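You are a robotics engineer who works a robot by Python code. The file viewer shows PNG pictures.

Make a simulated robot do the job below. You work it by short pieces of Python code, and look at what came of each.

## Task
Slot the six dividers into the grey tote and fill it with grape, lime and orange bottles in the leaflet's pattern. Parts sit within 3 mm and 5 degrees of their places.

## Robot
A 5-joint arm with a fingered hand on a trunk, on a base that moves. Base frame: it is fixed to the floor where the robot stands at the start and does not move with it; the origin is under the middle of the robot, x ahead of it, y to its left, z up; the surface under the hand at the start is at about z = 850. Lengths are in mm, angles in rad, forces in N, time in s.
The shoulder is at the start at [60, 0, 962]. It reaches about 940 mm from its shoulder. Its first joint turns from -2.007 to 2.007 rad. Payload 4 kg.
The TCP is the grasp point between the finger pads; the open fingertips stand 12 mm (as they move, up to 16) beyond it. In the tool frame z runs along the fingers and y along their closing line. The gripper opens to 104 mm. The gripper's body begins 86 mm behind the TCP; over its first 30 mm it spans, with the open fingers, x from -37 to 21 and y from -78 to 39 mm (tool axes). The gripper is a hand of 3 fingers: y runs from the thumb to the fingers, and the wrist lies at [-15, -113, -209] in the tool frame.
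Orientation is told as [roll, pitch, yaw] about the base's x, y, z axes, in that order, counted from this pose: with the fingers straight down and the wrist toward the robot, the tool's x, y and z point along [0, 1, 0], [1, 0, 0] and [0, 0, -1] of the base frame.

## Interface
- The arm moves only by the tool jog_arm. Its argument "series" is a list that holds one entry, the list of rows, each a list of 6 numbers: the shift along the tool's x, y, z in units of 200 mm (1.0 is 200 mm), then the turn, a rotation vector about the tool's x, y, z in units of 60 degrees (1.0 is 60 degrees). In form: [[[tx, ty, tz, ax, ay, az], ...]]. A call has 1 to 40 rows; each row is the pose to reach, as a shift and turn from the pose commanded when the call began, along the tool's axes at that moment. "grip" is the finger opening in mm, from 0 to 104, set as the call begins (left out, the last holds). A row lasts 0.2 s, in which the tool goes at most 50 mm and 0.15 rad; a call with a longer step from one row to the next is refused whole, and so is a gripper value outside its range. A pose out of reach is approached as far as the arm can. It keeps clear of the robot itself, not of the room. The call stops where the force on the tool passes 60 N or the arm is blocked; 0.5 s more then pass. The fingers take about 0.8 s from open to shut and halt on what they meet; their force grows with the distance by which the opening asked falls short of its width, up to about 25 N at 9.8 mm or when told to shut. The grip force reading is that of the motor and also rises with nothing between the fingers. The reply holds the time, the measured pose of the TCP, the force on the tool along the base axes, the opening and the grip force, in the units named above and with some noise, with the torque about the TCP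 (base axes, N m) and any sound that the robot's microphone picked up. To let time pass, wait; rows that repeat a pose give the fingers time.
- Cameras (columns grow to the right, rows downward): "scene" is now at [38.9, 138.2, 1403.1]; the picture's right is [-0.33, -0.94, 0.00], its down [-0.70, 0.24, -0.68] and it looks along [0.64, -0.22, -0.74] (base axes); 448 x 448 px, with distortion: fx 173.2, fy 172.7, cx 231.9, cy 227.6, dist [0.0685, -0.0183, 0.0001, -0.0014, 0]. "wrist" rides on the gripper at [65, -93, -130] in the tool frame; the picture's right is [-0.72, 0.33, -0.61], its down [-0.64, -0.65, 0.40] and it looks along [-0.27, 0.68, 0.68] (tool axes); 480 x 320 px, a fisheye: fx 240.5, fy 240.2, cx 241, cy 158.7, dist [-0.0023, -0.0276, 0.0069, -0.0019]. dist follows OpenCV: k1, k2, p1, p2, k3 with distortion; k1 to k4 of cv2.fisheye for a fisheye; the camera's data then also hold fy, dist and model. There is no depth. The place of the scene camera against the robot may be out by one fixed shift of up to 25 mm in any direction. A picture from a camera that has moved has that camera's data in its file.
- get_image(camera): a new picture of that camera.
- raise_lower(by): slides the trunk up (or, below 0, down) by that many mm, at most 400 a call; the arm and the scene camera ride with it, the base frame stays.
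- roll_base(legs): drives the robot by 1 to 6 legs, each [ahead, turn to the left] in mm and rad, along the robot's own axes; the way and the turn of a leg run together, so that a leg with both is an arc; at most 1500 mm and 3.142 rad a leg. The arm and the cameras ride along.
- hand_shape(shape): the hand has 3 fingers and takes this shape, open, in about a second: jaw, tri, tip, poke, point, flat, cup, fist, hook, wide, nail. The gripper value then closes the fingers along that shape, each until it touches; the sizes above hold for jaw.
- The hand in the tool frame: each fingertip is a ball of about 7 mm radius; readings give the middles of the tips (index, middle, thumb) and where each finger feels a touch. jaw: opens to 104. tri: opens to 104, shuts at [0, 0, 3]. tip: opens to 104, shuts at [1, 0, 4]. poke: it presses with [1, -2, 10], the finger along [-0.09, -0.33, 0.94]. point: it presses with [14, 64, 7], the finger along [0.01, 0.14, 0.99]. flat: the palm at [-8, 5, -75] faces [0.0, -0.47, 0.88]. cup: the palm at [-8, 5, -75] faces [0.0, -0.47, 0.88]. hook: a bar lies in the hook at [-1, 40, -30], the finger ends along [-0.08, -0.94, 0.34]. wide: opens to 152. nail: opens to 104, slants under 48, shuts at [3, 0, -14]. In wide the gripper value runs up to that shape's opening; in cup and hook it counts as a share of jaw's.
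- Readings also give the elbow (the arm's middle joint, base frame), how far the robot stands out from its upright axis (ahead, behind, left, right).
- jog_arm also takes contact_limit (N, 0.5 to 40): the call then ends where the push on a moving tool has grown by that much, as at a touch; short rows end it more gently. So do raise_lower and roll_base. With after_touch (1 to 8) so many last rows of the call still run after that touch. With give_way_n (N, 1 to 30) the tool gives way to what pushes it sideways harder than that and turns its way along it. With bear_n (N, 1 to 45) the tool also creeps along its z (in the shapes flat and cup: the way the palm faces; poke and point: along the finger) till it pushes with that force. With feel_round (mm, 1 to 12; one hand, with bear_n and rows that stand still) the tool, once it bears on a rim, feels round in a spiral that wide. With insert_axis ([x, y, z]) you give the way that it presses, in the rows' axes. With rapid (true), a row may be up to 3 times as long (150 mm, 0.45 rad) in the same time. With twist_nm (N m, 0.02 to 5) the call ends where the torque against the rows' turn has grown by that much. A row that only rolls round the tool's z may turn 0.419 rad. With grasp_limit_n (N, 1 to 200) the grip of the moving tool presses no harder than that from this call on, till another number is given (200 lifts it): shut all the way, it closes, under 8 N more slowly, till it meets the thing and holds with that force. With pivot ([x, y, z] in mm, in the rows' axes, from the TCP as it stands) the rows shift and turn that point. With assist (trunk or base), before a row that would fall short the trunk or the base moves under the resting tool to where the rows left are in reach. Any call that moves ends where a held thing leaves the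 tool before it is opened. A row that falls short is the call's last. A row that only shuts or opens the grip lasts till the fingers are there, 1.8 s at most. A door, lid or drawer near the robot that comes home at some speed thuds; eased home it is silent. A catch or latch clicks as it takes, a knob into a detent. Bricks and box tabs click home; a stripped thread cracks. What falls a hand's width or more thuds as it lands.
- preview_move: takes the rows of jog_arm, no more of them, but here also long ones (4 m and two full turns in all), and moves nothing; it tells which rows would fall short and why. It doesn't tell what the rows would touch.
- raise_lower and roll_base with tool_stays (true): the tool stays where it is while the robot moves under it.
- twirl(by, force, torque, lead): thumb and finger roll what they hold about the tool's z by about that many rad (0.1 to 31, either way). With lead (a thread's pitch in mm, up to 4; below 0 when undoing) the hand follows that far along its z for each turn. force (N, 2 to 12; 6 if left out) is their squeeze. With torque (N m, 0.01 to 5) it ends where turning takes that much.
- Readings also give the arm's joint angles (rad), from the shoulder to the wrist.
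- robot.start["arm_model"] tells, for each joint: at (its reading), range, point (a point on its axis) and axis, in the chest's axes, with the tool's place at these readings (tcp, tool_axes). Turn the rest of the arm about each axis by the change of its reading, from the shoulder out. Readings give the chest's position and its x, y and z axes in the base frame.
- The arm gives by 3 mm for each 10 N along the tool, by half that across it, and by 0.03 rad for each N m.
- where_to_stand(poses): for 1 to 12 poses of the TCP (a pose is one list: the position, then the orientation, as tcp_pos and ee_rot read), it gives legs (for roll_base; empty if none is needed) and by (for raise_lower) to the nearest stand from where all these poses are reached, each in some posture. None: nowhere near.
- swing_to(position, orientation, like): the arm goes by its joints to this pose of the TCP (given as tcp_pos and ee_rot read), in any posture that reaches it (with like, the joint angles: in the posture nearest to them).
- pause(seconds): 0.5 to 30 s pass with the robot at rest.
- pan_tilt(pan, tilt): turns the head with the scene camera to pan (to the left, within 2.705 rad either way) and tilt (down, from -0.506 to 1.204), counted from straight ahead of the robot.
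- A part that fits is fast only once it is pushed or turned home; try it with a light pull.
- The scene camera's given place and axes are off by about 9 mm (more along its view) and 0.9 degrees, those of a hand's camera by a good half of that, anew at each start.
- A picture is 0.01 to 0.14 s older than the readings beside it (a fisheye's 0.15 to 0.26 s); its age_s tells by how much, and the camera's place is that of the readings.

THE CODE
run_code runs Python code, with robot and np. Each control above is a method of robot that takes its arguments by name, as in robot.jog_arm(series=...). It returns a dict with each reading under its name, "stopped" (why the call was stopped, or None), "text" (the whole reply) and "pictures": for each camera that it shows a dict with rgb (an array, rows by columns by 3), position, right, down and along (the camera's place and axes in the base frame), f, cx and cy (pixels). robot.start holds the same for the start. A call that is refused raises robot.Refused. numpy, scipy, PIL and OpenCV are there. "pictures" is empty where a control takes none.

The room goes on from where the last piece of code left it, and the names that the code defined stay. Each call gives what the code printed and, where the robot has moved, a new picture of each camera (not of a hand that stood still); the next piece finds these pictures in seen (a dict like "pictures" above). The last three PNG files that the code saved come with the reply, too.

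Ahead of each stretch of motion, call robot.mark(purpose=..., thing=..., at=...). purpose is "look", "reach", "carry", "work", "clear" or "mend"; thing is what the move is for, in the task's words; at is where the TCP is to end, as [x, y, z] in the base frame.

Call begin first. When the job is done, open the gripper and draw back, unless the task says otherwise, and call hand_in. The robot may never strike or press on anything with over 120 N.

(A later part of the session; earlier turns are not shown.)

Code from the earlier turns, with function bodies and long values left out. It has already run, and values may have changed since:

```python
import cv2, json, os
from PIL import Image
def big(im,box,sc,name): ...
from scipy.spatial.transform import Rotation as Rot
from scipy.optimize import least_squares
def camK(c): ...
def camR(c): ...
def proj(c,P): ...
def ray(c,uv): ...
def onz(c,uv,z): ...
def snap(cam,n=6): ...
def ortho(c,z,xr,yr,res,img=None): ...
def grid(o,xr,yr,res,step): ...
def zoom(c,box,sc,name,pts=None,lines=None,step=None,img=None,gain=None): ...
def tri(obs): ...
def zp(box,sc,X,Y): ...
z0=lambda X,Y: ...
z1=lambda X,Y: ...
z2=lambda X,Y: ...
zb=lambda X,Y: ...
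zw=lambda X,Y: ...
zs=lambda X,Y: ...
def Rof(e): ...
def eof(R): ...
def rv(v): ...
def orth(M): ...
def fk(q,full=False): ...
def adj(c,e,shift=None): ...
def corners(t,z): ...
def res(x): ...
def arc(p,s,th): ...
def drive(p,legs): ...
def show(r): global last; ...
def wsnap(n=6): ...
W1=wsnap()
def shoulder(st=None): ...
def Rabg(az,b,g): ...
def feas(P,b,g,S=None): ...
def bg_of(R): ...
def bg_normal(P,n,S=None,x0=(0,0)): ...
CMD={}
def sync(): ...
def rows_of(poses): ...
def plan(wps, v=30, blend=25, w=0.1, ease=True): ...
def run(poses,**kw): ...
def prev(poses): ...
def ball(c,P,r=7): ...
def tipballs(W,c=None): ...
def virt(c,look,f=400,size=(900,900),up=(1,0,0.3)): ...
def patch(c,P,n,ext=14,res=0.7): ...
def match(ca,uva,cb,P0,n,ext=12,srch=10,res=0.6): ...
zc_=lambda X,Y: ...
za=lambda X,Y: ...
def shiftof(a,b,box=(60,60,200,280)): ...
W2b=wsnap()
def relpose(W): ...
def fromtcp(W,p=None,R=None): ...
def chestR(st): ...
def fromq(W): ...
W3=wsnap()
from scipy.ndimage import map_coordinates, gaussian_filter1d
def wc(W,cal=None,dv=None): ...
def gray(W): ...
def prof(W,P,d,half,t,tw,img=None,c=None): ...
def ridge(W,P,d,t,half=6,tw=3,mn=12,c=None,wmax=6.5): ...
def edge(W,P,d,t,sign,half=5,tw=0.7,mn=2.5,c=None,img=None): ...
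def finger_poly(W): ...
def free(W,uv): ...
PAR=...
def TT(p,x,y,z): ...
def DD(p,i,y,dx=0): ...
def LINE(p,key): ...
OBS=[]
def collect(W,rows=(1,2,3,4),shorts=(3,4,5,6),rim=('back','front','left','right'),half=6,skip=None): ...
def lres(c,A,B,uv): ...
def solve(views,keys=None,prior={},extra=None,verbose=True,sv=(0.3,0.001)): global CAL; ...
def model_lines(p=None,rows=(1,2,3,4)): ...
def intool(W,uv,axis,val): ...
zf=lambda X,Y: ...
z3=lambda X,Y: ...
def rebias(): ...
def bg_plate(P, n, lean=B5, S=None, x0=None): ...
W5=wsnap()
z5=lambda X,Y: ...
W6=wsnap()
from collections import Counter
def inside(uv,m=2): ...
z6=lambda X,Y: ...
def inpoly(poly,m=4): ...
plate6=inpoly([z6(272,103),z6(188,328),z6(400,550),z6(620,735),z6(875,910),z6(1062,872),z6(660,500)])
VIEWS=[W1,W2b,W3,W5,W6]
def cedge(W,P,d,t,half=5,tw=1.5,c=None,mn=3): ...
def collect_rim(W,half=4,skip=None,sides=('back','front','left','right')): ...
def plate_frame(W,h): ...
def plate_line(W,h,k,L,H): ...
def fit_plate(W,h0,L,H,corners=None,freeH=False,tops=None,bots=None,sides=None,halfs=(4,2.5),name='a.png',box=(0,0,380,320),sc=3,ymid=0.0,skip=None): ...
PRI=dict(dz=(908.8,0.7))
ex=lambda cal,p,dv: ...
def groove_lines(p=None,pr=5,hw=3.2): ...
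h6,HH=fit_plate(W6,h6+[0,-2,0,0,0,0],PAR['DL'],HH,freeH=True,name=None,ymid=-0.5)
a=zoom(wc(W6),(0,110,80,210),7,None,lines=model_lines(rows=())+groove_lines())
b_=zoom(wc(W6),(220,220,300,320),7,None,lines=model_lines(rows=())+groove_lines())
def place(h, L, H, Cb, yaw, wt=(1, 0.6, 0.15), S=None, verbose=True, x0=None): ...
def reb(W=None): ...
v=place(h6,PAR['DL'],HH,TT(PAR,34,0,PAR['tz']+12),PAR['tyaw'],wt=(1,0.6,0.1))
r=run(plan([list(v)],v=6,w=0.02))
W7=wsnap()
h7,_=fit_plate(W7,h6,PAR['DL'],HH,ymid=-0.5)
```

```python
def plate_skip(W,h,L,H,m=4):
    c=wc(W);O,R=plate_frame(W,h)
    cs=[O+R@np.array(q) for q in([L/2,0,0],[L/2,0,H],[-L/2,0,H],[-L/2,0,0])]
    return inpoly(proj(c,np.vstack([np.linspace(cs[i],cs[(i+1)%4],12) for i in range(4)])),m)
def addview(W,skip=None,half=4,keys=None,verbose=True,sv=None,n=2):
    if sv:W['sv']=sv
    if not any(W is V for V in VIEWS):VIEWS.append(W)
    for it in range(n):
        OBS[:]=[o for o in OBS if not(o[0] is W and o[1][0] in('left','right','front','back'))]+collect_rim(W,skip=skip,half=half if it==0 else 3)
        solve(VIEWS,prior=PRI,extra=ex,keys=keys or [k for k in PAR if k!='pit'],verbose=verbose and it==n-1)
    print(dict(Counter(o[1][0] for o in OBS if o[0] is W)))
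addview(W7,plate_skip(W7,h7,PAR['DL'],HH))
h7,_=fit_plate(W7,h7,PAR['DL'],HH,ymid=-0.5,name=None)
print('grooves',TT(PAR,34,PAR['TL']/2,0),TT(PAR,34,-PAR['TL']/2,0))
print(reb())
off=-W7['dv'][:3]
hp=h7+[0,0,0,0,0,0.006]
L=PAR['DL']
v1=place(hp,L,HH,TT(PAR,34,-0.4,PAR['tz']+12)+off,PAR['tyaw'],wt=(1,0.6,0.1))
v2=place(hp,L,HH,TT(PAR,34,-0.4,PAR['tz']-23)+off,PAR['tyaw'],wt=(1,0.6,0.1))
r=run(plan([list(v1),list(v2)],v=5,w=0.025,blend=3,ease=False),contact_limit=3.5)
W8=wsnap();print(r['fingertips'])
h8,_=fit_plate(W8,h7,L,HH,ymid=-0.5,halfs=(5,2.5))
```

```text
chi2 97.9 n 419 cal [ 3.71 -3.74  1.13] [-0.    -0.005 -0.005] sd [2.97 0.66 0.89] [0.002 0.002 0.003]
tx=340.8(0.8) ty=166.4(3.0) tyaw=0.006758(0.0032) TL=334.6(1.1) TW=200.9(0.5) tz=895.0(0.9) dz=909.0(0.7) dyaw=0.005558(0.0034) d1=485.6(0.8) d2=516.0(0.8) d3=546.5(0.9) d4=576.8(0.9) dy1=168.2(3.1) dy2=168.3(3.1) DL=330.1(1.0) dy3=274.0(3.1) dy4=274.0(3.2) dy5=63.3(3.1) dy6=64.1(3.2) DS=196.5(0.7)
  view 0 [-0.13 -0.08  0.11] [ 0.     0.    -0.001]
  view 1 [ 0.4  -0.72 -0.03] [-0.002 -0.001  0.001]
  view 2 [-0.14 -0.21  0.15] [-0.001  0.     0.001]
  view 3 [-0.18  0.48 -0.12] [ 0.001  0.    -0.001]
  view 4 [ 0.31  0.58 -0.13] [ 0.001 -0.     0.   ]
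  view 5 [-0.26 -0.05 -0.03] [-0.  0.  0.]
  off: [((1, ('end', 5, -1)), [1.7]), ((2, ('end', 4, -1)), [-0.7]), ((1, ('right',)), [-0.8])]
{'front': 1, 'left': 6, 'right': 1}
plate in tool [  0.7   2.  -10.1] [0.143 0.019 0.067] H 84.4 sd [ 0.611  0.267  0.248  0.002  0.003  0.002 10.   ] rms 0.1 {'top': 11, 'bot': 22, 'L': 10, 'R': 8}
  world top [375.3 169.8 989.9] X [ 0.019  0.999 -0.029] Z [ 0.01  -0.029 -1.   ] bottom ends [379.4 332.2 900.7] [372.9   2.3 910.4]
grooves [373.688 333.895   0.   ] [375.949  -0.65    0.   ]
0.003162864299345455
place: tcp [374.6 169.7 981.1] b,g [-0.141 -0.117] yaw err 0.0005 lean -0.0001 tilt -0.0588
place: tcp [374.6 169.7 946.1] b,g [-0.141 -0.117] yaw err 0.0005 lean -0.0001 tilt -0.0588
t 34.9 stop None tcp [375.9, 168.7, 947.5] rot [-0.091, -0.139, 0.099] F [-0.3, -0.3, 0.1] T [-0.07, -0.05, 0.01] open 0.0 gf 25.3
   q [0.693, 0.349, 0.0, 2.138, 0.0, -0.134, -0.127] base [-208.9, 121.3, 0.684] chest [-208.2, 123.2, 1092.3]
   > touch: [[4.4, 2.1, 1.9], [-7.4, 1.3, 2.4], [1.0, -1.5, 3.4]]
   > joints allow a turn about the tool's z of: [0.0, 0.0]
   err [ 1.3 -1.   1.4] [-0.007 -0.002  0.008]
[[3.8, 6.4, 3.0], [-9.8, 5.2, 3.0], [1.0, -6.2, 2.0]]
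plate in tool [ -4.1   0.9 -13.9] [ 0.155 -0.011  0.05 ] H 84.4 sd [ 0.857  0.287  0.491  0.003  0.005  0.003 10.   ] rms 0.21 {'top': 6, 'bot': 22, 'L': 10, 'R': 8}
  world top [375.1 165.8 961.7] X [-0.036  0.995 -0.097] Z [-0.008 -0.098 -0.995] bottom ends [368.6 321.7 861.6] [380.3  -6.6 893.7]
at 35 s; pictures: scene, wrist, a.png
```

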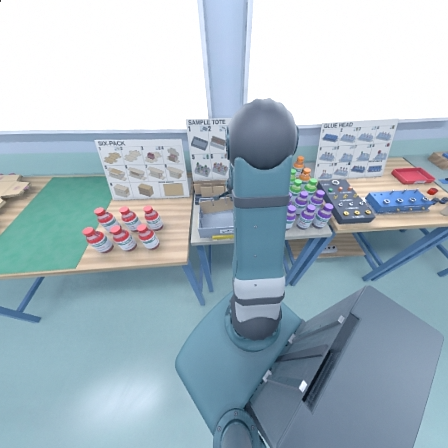

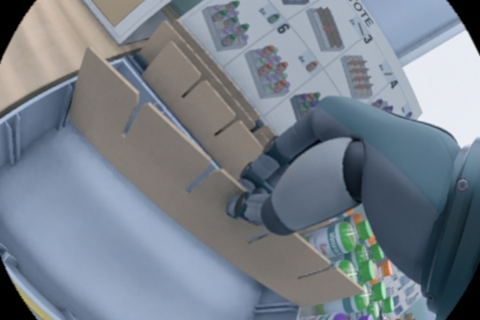

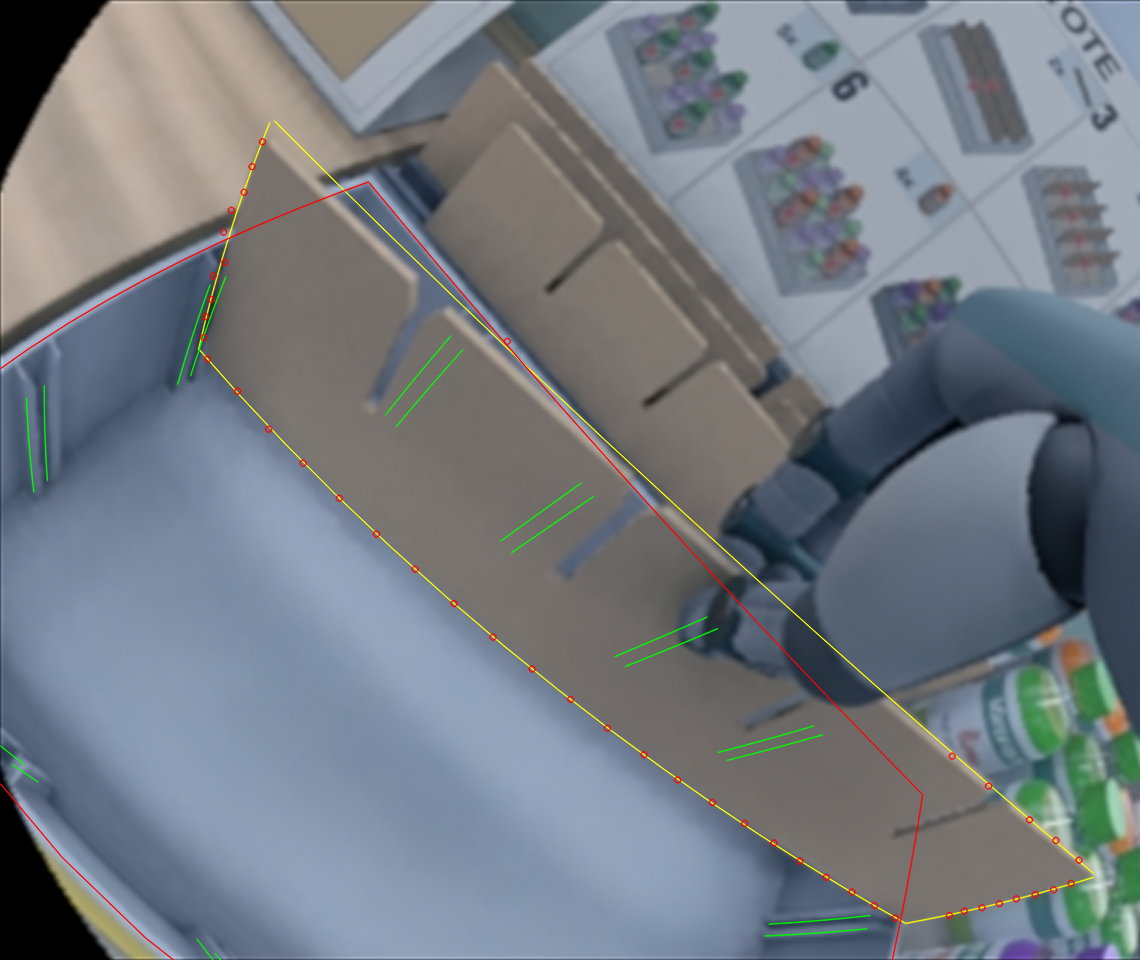

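```python
h8,_=fit_plate(W8,h7,L,HH,ymid=-0.5,halfs=(2.5,2),corners=dict(TL=z6(264,143),TR=z6(1094,875),BL=z6(199,349),BR=z6(906,923)),name=None)
addview(W8,plate_skip(W8,h8,L,HH),verbose=False);print(W8['dv'])
h8,_=fit_plate(W8,h8,L,HH,ymid=-0.5,halfs=(2,),name='c.png')
print('grooves',TT(PAR,34,PAR['TL']/2,0),TT(PAR,34,-PAR['TL']/2,0))
zoom(wc(W8),(35,35,125,140),9,'a.png',gain=(30,220));zoom(wc(W8),(240,260,340,320),10,'b.png',gain=(30,220))
```

```text
plate in tool [  0.8   2.  -10.2] [ 0.147 -0.049  0.068] H 84.4 sd [ 0.65   0.25   0.282  0.002  0.003  0.002 10.   ] rms 0.13 {'top': 10, 'bot': 22, 'L': 10, 'R': 8}
  world top [376.3 170.5 957.8] X [-0.014  0.991 -0.134] Z [ 0.002 -0.134 -0.991] bottom ends [374.1 322.7 851.9] [378.8  -4.4 896.3]
{'back': 3, 'front': 1, 'left': 7}
[-0.145  0.281  0.254  0.001  0.    -0.   ]
plate in tool [  0.2   2.  -10.7] [ 0.146 -0.048  0.065] H 84.4 sd [ 0.652  0.249  0.281  0.002  0.003  0.002 10.   ] rms 0.12 {'top': 10, 'bot': 22, 'L': 10, 'R': 8}
  world top [376.2 170.2 958.6] X [-0.017  0.991 -0.132] Z [ 0.003 -0.132 -0.991] bottom ends [373.6 322.6 853.1] [379.3  -4.6 896.7]
grooves [373.81  333.598   0.   ] [376.698  -1.785   0.   ]
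at 35 s; pictures: c.png, a.png, b.png
```

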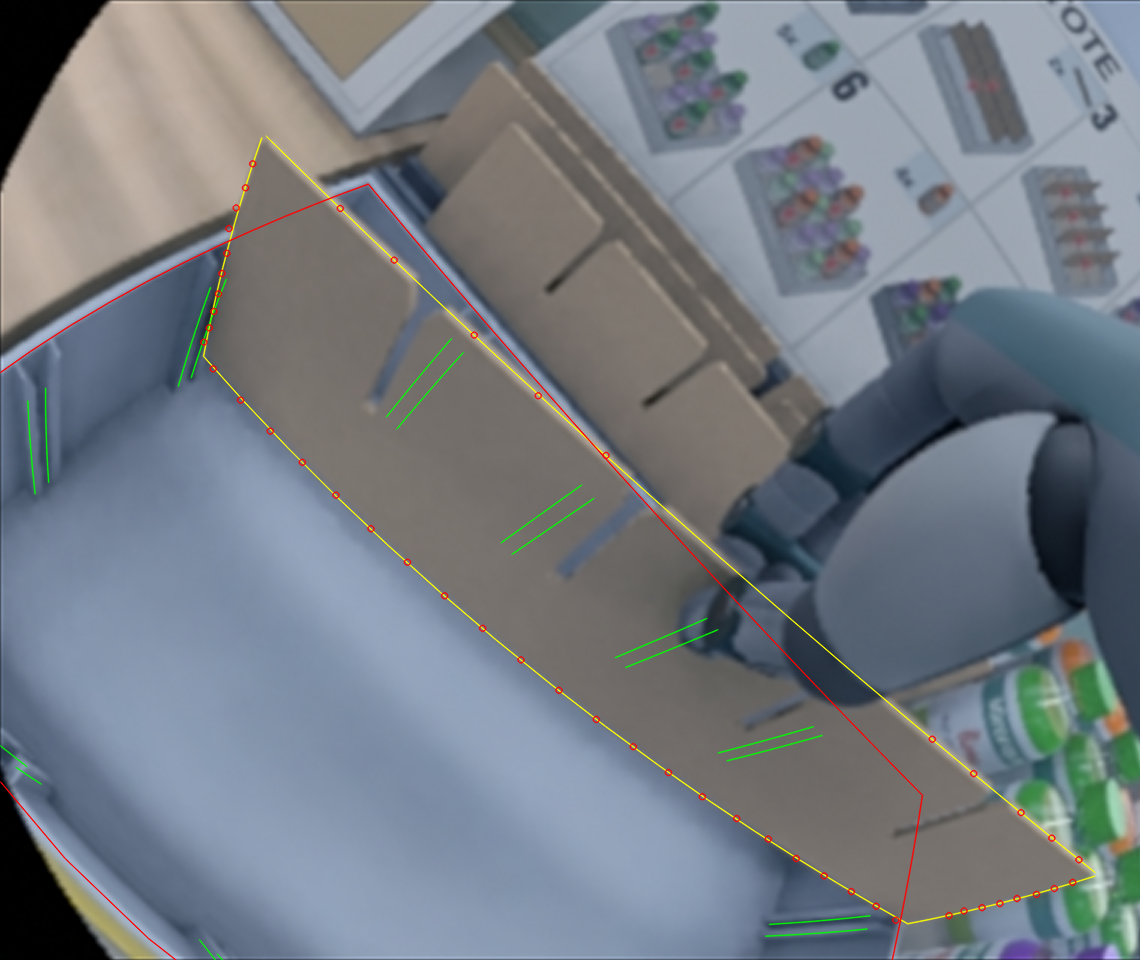

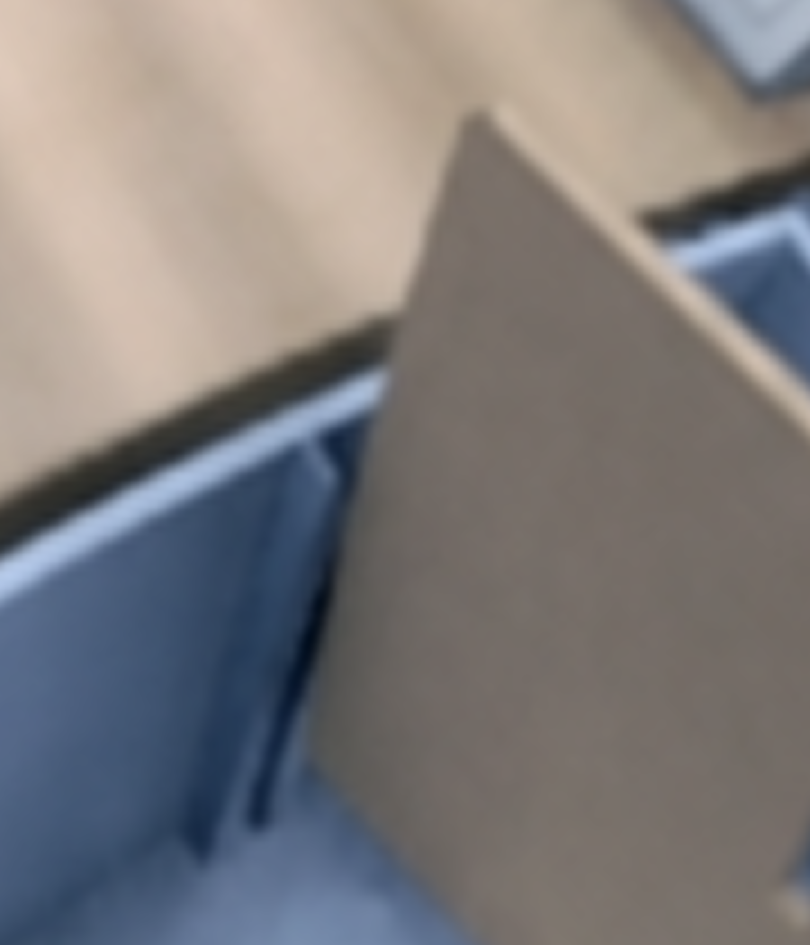

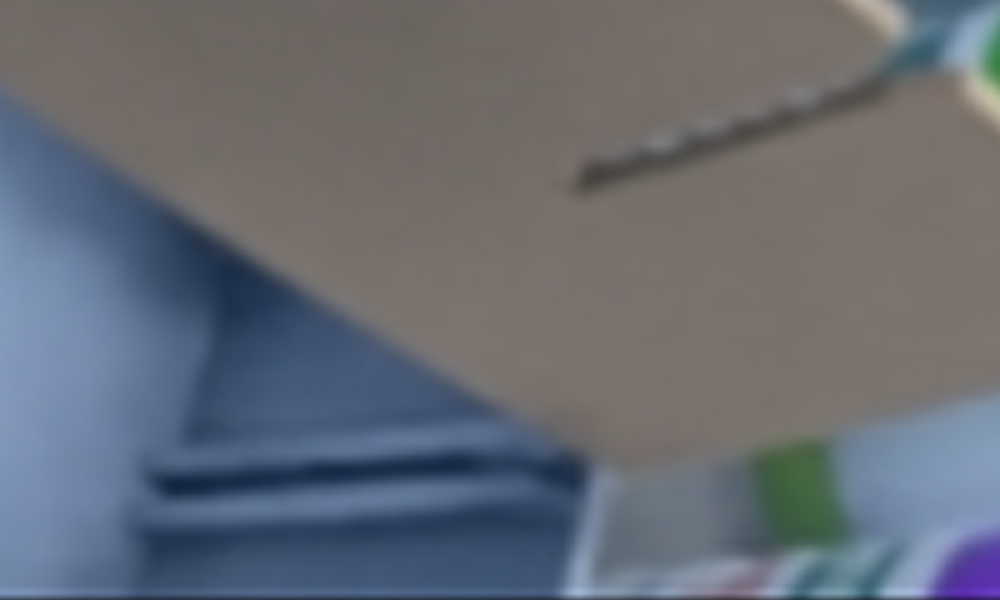

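```python
robot.mark(purpose="mend",thing="first long divider",at=[375,172,941])
def run(poses,k=0.3,**kw):
    assert len(poses)<=40,len(poses)
    P0,R0_=CMD['P'].copy(),CMD['R'].copy()
    r=robot.jog_arm(series=[rows_of(poses)],**kw);show(r)
    Pm,Rm_=np.array(r['tcp_pos'],float),Rof(r['ee_rot'])
    if r['stopped']:
        if 'on the row' in r['stopped']:
            import re;n=int(re.search(r'row (\d+)',r['stopped']).group(1));pts=[(P0,R0_)]+list(poses);best=None
            for i in range(max(0,n-4),min(n,len(poses))):
                A,B=pts[i][0],pts[i+1][0];t=np.clip((Pm-A)@(B-A)/max((B-A)@(B-A),1e-9),0,1);Q=A+t*(B-A);dd=np.linalg.norm(Q-Pm)
                if best is None or dd<best[0]:best=(dd,Q,rv(t*Rot.from_matrix(pts[i+1][1]@pts[i][1].T).as_rotvec())@pts[i][1])
            CMD['P'],CMD['R']=best[1],best[2]
        else: CMD['P'],CMD['R']=Pm,Rm_
    else: CMD['P'],CMD['R']=np.array(poses[-1][0]),poses[-1][1]
    e=Pm-CMD['P'];er=Rot.from_matrix(Rm_@CMD['R'].T).as_rotvec()
    print('   err',e.round(1),er.round(4))
    if k and np.linalg.norm(r['force'])<2.5 and np.linalg.norm(e)<5:
        b,g,_=bg_of(CMD['R']);bm,gm,_=bg_of(Rm_);CMD['P']=CMD['P']+k*e
        CMD['R']=CMD['R']@feas(CMD['P'],b,g)[0].T@feas(CMD['P'],b+k*(bm-b),g+k*(gm-g))[0]
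    return r
b,g=v2[3],v2[4]
r=run(plan([[374.6,172.4,947,b,g],[374.6,172.2,940,b,g+0.008]],v=2,blend=1,ease=False),contact_limit=3.5)
W9=wsnap();print(r['fingertips'])
def look_plate(W,h,L,H,halfs=(4,2.5),**kw):
    h,_=fit_plate(W,h,L,H,ymid=-0.5,halfs=halfs,**kw);return h
h9=look_plate(W9,h8,L,HH,name='c.png')
zoom(wc(W9),(35,35,125,140),9,'a.png',gain=(30,220));zoom(wc(W9),(240,260,340,320),10,'b.png',gain=(30,220))
```

```text
t 36.3 stop None tcp [374.4, 171.5, 940.5] rot [-0.087, -0.14, 0.098] F [0.0, 0.3, 0.5] T [-0.09, 0.03, 0.03] open 0.0 gf 25.4
   q [0.689, 0.363, 0.0, 2.142, 0.0, -0.15, -0.122] base [-208.9, 121.3, 0.684] chest [-208.2, 123.2, 1092.3]
   > touch: [[4.0, 2.2, 1.8], [-8.4, 1.2, 3.1], [-0.5, -1.4, 2.8]]
   > joints allow a turn about the tool's z of: [0.0, 0.0]
   err [-0.2 -0.7  0.5] [-0.009 -0.003  0.01 ]
[[3.8, 6.4, 3.0], [-9.8, 5.2, 3.0], [1.0, -6.2, 2.0]]
plate in tool [  1.6   1.5 -11.4] [ 0.142 -0.094  0.065] H 84.4 sd [ 0.687  0.261  0.313  0.002  0.003  0.002 10.   ] rms 0.11 {'top': 10, 'bot': 22, 'L': 10, 'R': 9}
  world top [374.1 174.  951.8] X [-0.013  0.985 -0.174] Z [ 0.01  -0.174 -0.985] bottom ends [372.7 321.8 839.9] [377.1  -3.2 897.5]
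at 36 s; pictures: scene, wrist, c.png, a.png, b.png
```

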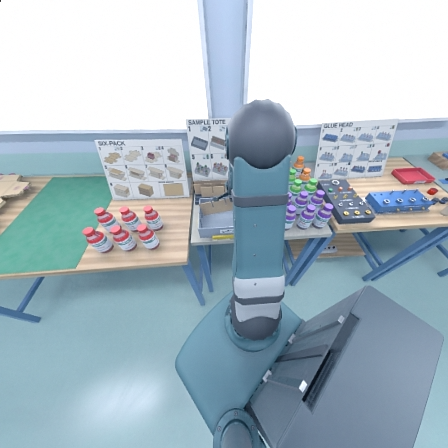

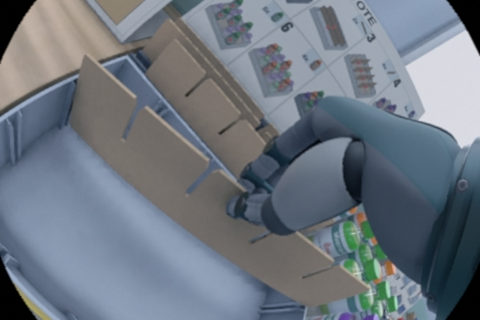

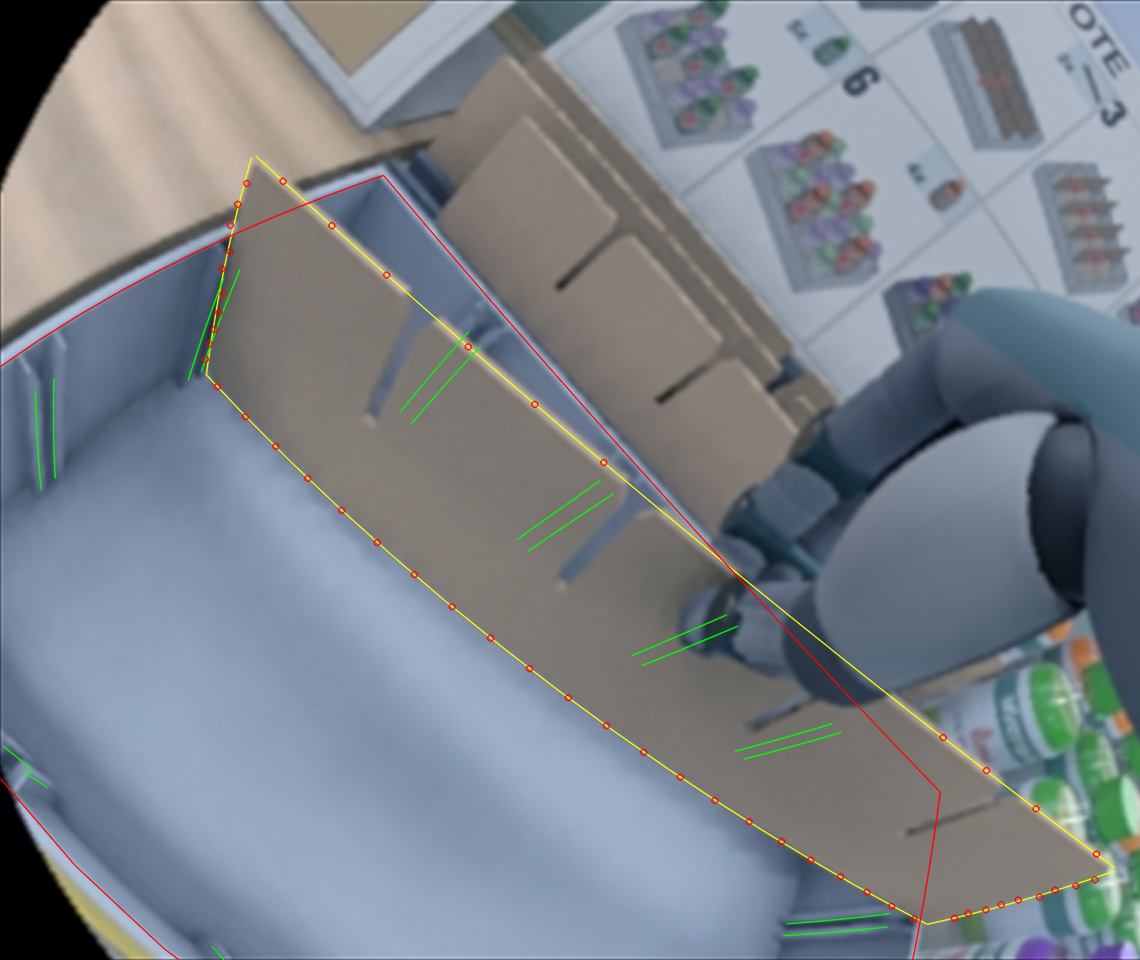

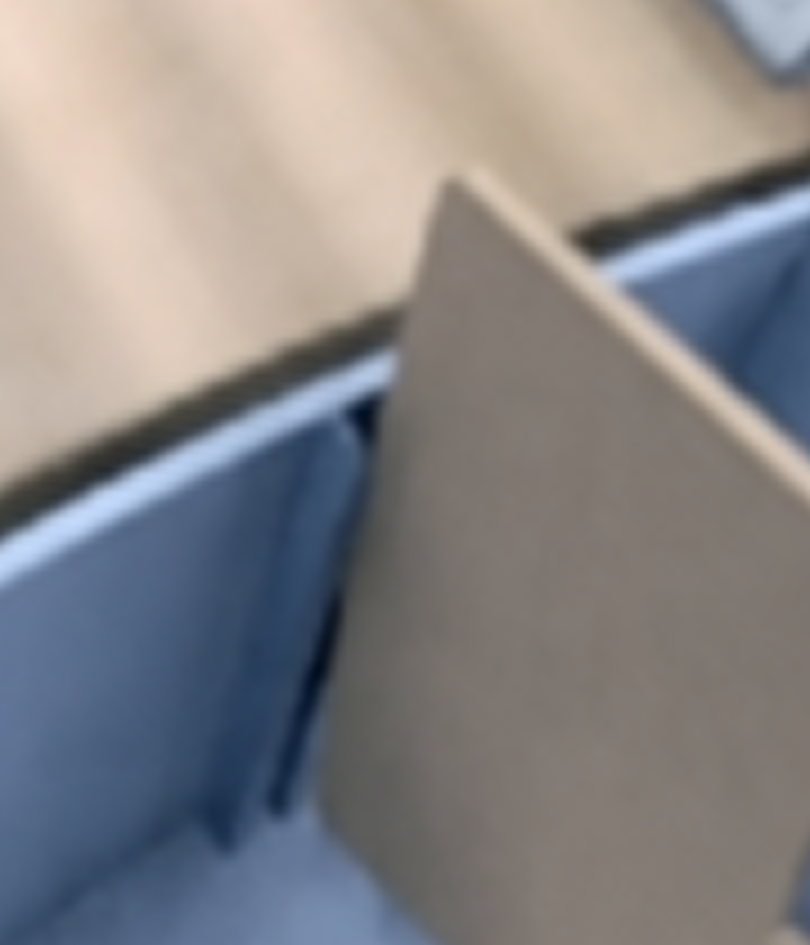

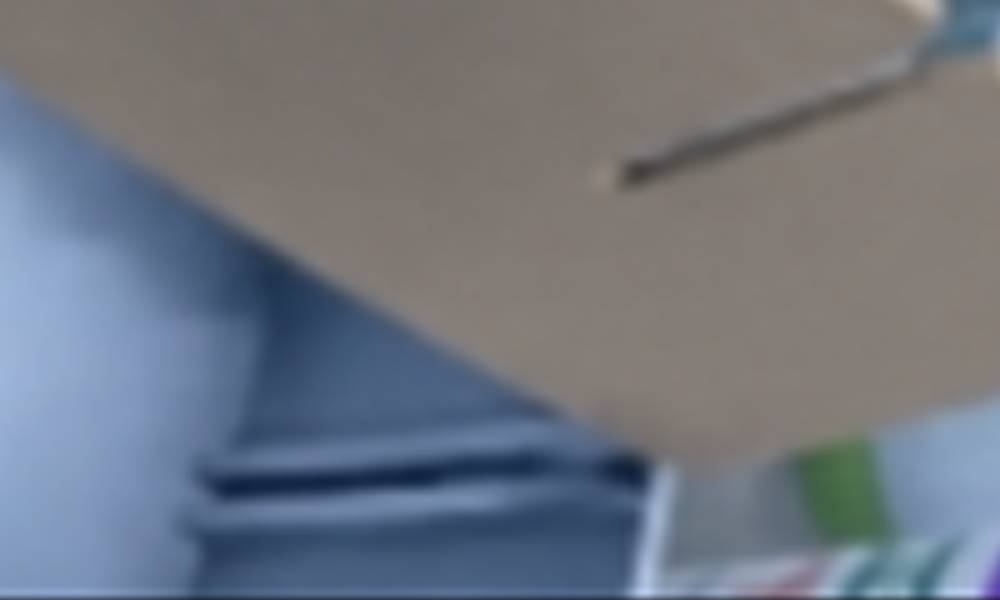

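```python
addview(W9,plate_skip(W9,h9,L,HH),verbose=True);print(W9['dv'])
for LL in (330.1,333,335):
    for W,h in((W8,h8),(W9,h9)):
        fit_plate(W,h,LL,HH*LL/330.1,ymid=-0.5,halfs=(3,2),name=None)
print('grooves',TT(PAR,34,PAR['TL']/2,PAR['tz']),TT(PAR,34,-PAR['TL']/2,PAR['tz']))
def plate_img(W,h,L,H,res=0.3,m=12,y=-1.5):
    O,R=plate_frame(W,h);xs=np.arange(L/2+m,-L/2-m,-res);zs=np.arange(-m,H+m,res);X,Z=np.meshgrid(xs,zs)
    uv=proj(wc(W),O+np.c_[X.ravel(),np.full(X.size,y),Z.ravel()]@R.T).astype(np.float32).reshape(*X.shape,2)
    o=np.clip(cv2.remap(W['f32'],uv[...,0],uv[...,1],cv2.INTER_CUBIC)*1.3-20,0,255).astype(np.uint8)
    for x in [L/2,-L/2,34,-34,102,-102]:
        u=int(round((L/2+m-x)/res));o[::6,u]=(255,0,0)
    for z in(0,H):o[int(round((z+m)/res)),::6]=(255,0,0)
    return o
Image.fromarray(np.vstack([plate_img(W,h,L,HH) for W,h in((W6,fit_plate(W6,h6,L,HH,name=None)[0]),(W9,h9))])).save('a.png')
```

```text
chi2 126.7 n 457 cal [ 2.9  -3.65  0.78] [-0.001 -0.005 -0.005] sd [2.52 0.66 0.86] [0.002 0.001 0.003]
tx=341.5(0.7) ty=165.1(2.5) tyaw=0.007277(0.0026) TL=336.4(0.9) TW=200.6(0.4) tz=894.1(0.8) dz=908.9(0.7) dyaw=0.005648(0.0027) d1=486.1(0.8) d2=516.6(0.8) d3=547.1(0.8) d4=577.5(0.9) dy1=167.3(2.6) dy2=167.4(2.6) DL=330.8(1.0) dy3=273.3(2.7) dy4=273.3(2.7) dy5=62.1(2.6) dy6=62.8(2.7) DS=197.0(0.6)
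  view 0 [-0.2   0.04  0.19] [ 0.001  0.    -0.001]
  view 1 [ 0.37 -0.71 -0.  ] [-0.002 -0.001  0.001]
  view 2 [-0.1  -0.24  0.06] [-0.001  0.     0.001]
  view 3 [-0.29  0.41 -0.27] [ 0.001 -0.    -0.   ]
  view 4 [ 0.49  0.59 -0.27] [ 0.001 -0.     0.   ]
  view 5 [ 0.04 -0.14 -0.16] [-0. -0. -0.]
  view 6 [-0.47  0.36  0.08] [0.    0.001 0.   ]
  view 7 [ 0.17 -0.3   0.34] [ 0.    -0.    -0.001]
  off: [((0, ('end', 2, 1)), [-0.6]), ((1, ('end', 5, -1)), [1.7]), ((2, ('end', 4, -1)), [-0.6]), ((1, ('right',)), [-0.9]), ((4, ('front',)), [-0.8, -0.7]), ((6, ('front',)), [1.3])]
{'back': 6, 'front': 1, 'left': 8}
[ 0.173 -0.304  0.337  0.    -0.    -0.001]
plate in tool [ -0.    2.1 -10.7] [ 0.146 -0.049  0.068] H 84.4 sd [ 0.654  0.253  0.285  0.002  0.003  0.003 10.   ] rms 0.13 {'top': 10, 'bot': 22, 'L': 10, 'R': 8}
  world top [375.9 170.1 958.4] X [-0.015  0.991 -0.133] Z [ 0.003 -0.133 -0.991] bottom ends [373.7 322.4 852.8] [378.6  -4.7 896.7]
plate in tool [  2.    1.2 -11.8] [ 0.14  -0.095  0.067] H 84.4 sd [ 0.673  0.249  0.304  0.002  0.003  0.002 10.   ] rms 0.1 {'top': 11, 'bot': 22, 'L': 10, 'R': 9}
  world top [373.8 174.1 952.5] X [-0.01   0.985 -0.175] Z [ 0.013 -0.174 -0.985] bottom ends [373.2 321.9 840.5] [376.6  -3.1 898.1]
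plate in tool [ -1.7   1.7 -11.1] [ 0.139 -0.048  0.067] H 85.2 sd [ 0.65   0.267  0.298  0.002  0.003  0.002 10.   ] rms 0.23 {'top': 11, 'bot': 22, 'L': 10, 'R': 9}
  world top [375.6 168.3 958.9] X [-0.016  0.991 -0.132] Z [ 0.01  -0.132 -0.991] bottom ends [373.8 322.1 852.6] [379.1  -7.9 896.5]
plate in tool [  1.4   1.8 -11. ] [ 0.138 -0.094  0.067] H 85.2 sd [ 0.705  0.258  0.309  0.002  0.003  0.002 10.   ] rms 0.14 {'top': 10, 'bot': 22, 'L': 10, 'R': 9}
  world top [374.6 173.6 951.8] X [-0.011  0.985 -0.174] Z [ 0.014 -0.174 -0.985] bottom ends [374.  322.7 839. ] [377.6  -5.2 896.9]
plate in tool [ -1.4   1.9 -10.9] [ 0.136 -0.048  0.067] H 85.7 sd [ 0.693  0.276  0.308  0.002  0.003  0.003 10.   ] rms 0.21 {'top': 11, 'bot': 22, 'L': 10, 'R': 9}
  world top [375.8 168.6 958.7] X [-0.015  0.991 -0.132] Z [ 0.013 -0.132 -0.991] bottom ends [374.4 323.3 851.6] [379.5  -8.7 895.9]
plate in tool [  1.3   2.1 -10.7] [ 0.137 -0.094  0.067] H 85.7 sd [ 0.722  0.263  0.314  0.002  0.003  0.003 10.   ] rms 0.13 {'top': 10, 'bot': 22, 'L': 10, 'R': 9}
  world top [375.  173.4 951.5] X [-0.011  0.985 -0.174] Z [ 0.016 -0.173 -0.985] bottom ends [374.5 323.5 838.1] [378.1  -6.4 896.3]
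grooves [374.322 333.589 894.086] [376.77   -2.834 894.086]
plate in tool [ -0.5   2.1 -10.7] [0.15  0.028 0.042] H 84.4 sd [ 0.606  0.276  0.27   0.003  0.003  0.002 10.   ] rms 0.08 {'top': 11, 'bot': 22, 'L': 10, 'R': 7}
  world top [ 377.3  164.1 1016.5] X [0.041 0.999 0.016] Z [-0.04   0.017 -0.999] bottom ends [380.7 330.5 934.8] [367.1   0.7 929.6]
at 36 s; pictures: a.png
```

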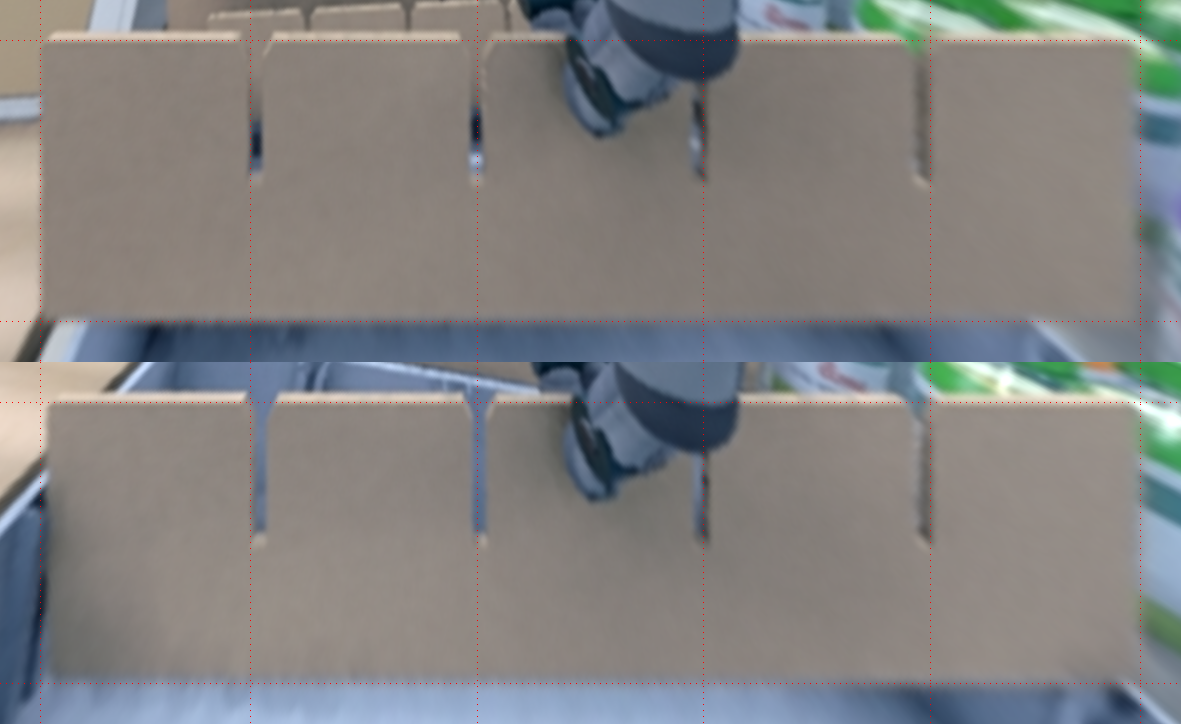

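```python
L=334.;HH=85.4
h9,_=fit_plate(W9,h9,L,HH,ymid=-0.5,halfs=(3,2),name=None)
robot.mark(purpose="mend",thing="first long divider",at=[375,167.5,965])
b,g=-0.138,-0.108
r=run(plan([[375,172,990,b,g,14],[375,176,1004,b,g,10],[375,187,1002,b,g,7],[375,186.5,994,b,g,5],[375,167.6,965,b,g,6]],blend=5,ease=False))
W10=wsnap();print(r['fingertips'])
def plate_from_world(W,tilt,hprev):
    # start value: same pinch point, given tilt in the world
    h=np.array(hprev,float)
    for i in range(5):
        O,R=plate_frame(W,h);d=tilt-np.arcsin(R[2,0]);Rn=rv(h[3:])@rv([0,d,0]);pin=np.array([0,0,3.]);
        h[:3]=pin+Rn@rv(h[3:]).T@(h[:3]-pin);h[3:]=Rot.from_matrix(Rn).as_rotvec()
    return h
h10=look_plate(W10,plate_from_world(W10,0.02,h9),L,HH,halfs=(5,3,2),name='c.png')
zoom(wc(W10),(25,20,125,140),8,'a.png',gain=(30,220));zoom(wc(W10),(240,260,340,320),10,'b.png',gain=(30,220))
```

```text
plate in tool [  1.1   2.1 -10.7] [ 0.139 -0.093  0.066] H 85.4 sd [ 0.707  0.26   0.311  0.002  0.003  0.002 10.   ] rms 0.14 {'top': 10, 'bot': 22, 'L': 10, 'R': 9}
  world top [374.9 173.2 951.6] X [-0.011  0.985 -0.173] Z [ 0.014 -0.173 -0.985] bottom ends [374.2 322.9 838.5] [378.   -6.  896.5]
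t 39.6 stop None tcp [375.9, 168.7, 964.7] rot [-0.074, -0.131, 0.076] F [-0.1, -0.2, 0.4] T [0.06, -0.02, -0.07] open 0.0 gf 24.9
   q [0.695, 0.311, 0.0, 2.122, 0.0, -0.072, -0.105] base [-208.9, 121.3, 0.684] chest [-208.1, 123.1, 1092.3]
   > touch: [[7.1, 1.8, 2.9], [-10.5, 0.3, 4.4], [1.4, -2.9, 2.5]]
   > joints allow a turn about the tool's z of: [0.0, 0.0]
   err [ 0.9  1.1 -0.3] [ 0.003  0.004 -0.002]
[[6.4, 4.3, 2.4], [-10.2, 5.5, 3.9], [0.4, -5.3, 1.7]]
plate in tool [-11.2   0.2 -12.3] [0.192 0.119 0.076] H 85.4 sd [ 0.906  0.525  0.31   0.005  0.006  0.003 10.   ] rms 0.28 {'top': 3, 'bot': 20, 'L': 5, 'R': 6}
  world top [375.2 158.4 977.7] X [0.006 0.999 0.049] Z [-0.059  0.049 -0.997] bottom ends [371.1 329.4 900.6] [369.2  -4.2 884.4]
at 40 s; pictures: scene, wrist, c.png, a.png, b.png
```

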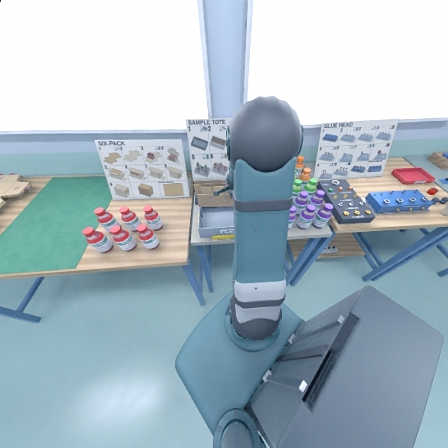

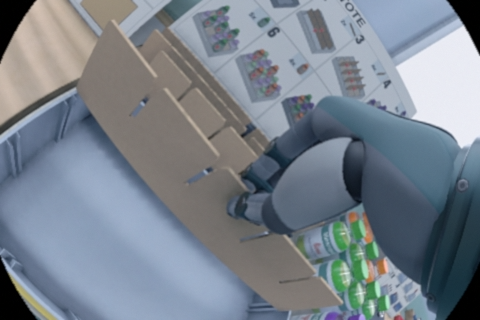

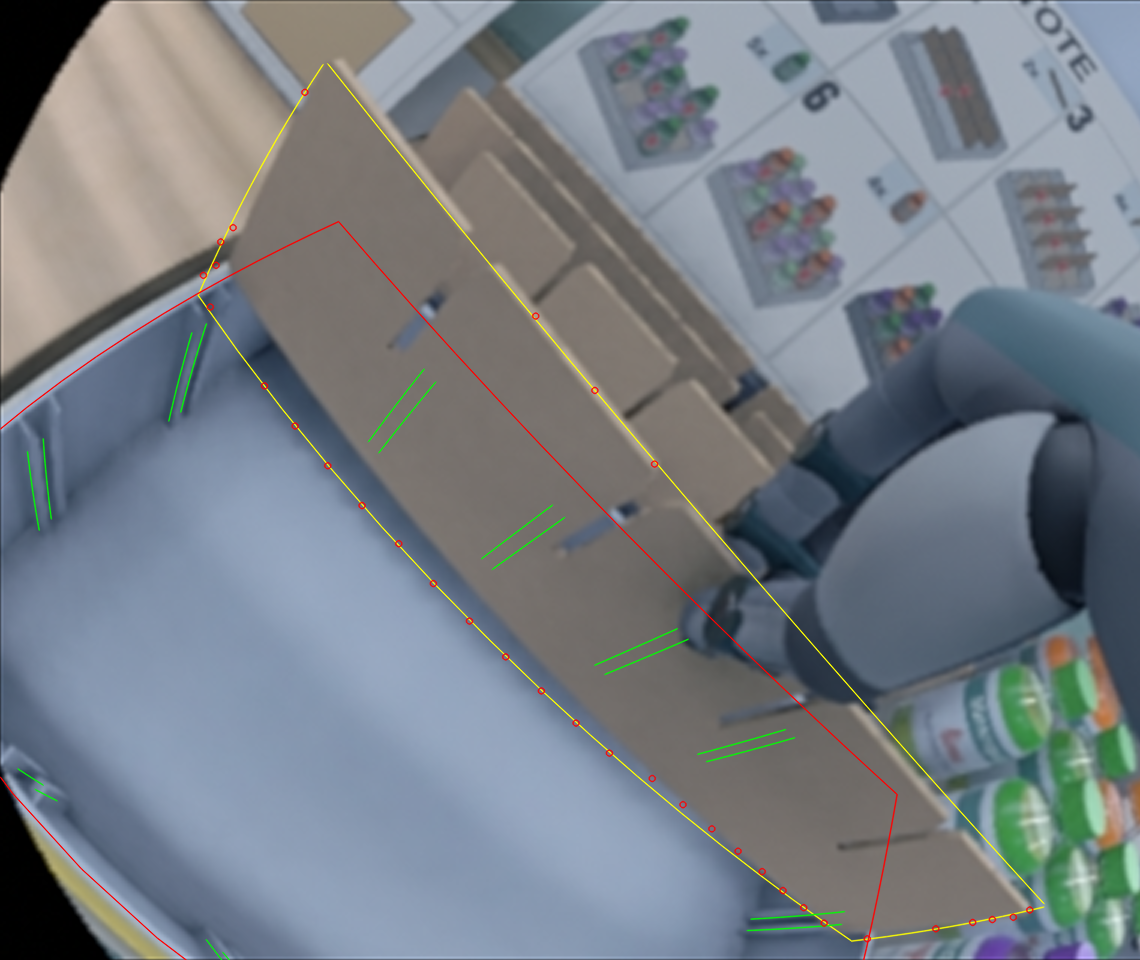

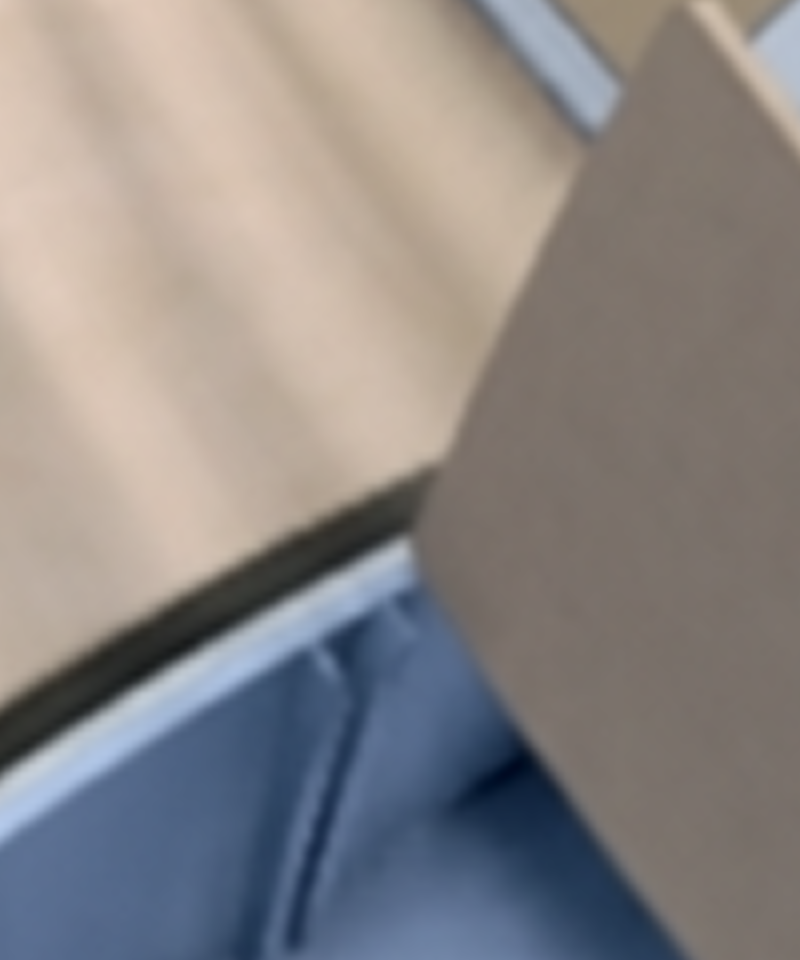

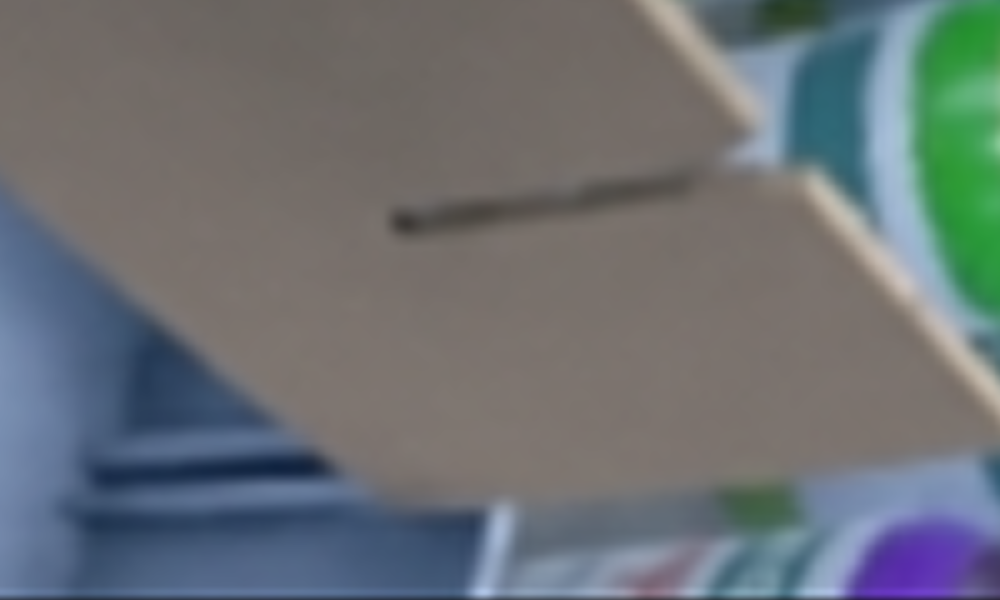

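```python
h10=look_plate(W10,h9,L,HH,halfs=(2.5,2),corners=dict(TL=z6(339,60),TR=z6(1028,912),BL=z6(229,262),BR=z6(836,934)),name=None)
addview(W10,plate_skip(W10,h10,L,HH),verbose=False);print(W10['dv'])
h10=look_plate(W10,h10,L,HH,halfs=(2,),name='c.png')
print('grooves',TT(PAR,34,PAR['TL']/2,PAR['tz']),TT(PAR,34,-PAR['TL']/2,PAR['tz']))
```

```text
plate in tool [-2.3  3.3 -8.8] [0.115 0.098 0.135] H 85.4 sd [ 0.595  0.333  0.229  0.003  0.003  0.002 10.   ] rms 0.1 {'top': 9, 'bot': 22, 'L': 10, 'R': 7}
  world top [378.1 167.2 974. ] X [0.061 0.998 0.034] Z [ 0.02   0.033 -0.999] bottom ends [390.1 336.7 894.5] [369.7   3.5 883. ]
{'front': 1, 'left': 6}
[-0.221  0.507  0.29   0.001  0.    -0.   ]
plate in tool [-2.5  3.4 -9. ] [0.115 0.098 0.134] H 85.4 sd [ 0.593  0.331  0.229  0.003  0.003  0.002 10.   ] rms 0.1 {'top': 9, 'bot': 22, 'L': 10, 'R': 7}
  world top [378.  167.5 974.5] X [0.06  0.998 0.035] Z [ 0.02   0.034 -0.999] bottom ends [389.6 337.  895. ] [369.7   3.8 883.3]
grooves [374.329 333.226 894.104] [377.307  -3.34  894.104]
at 40 s; pictures: c.png
```

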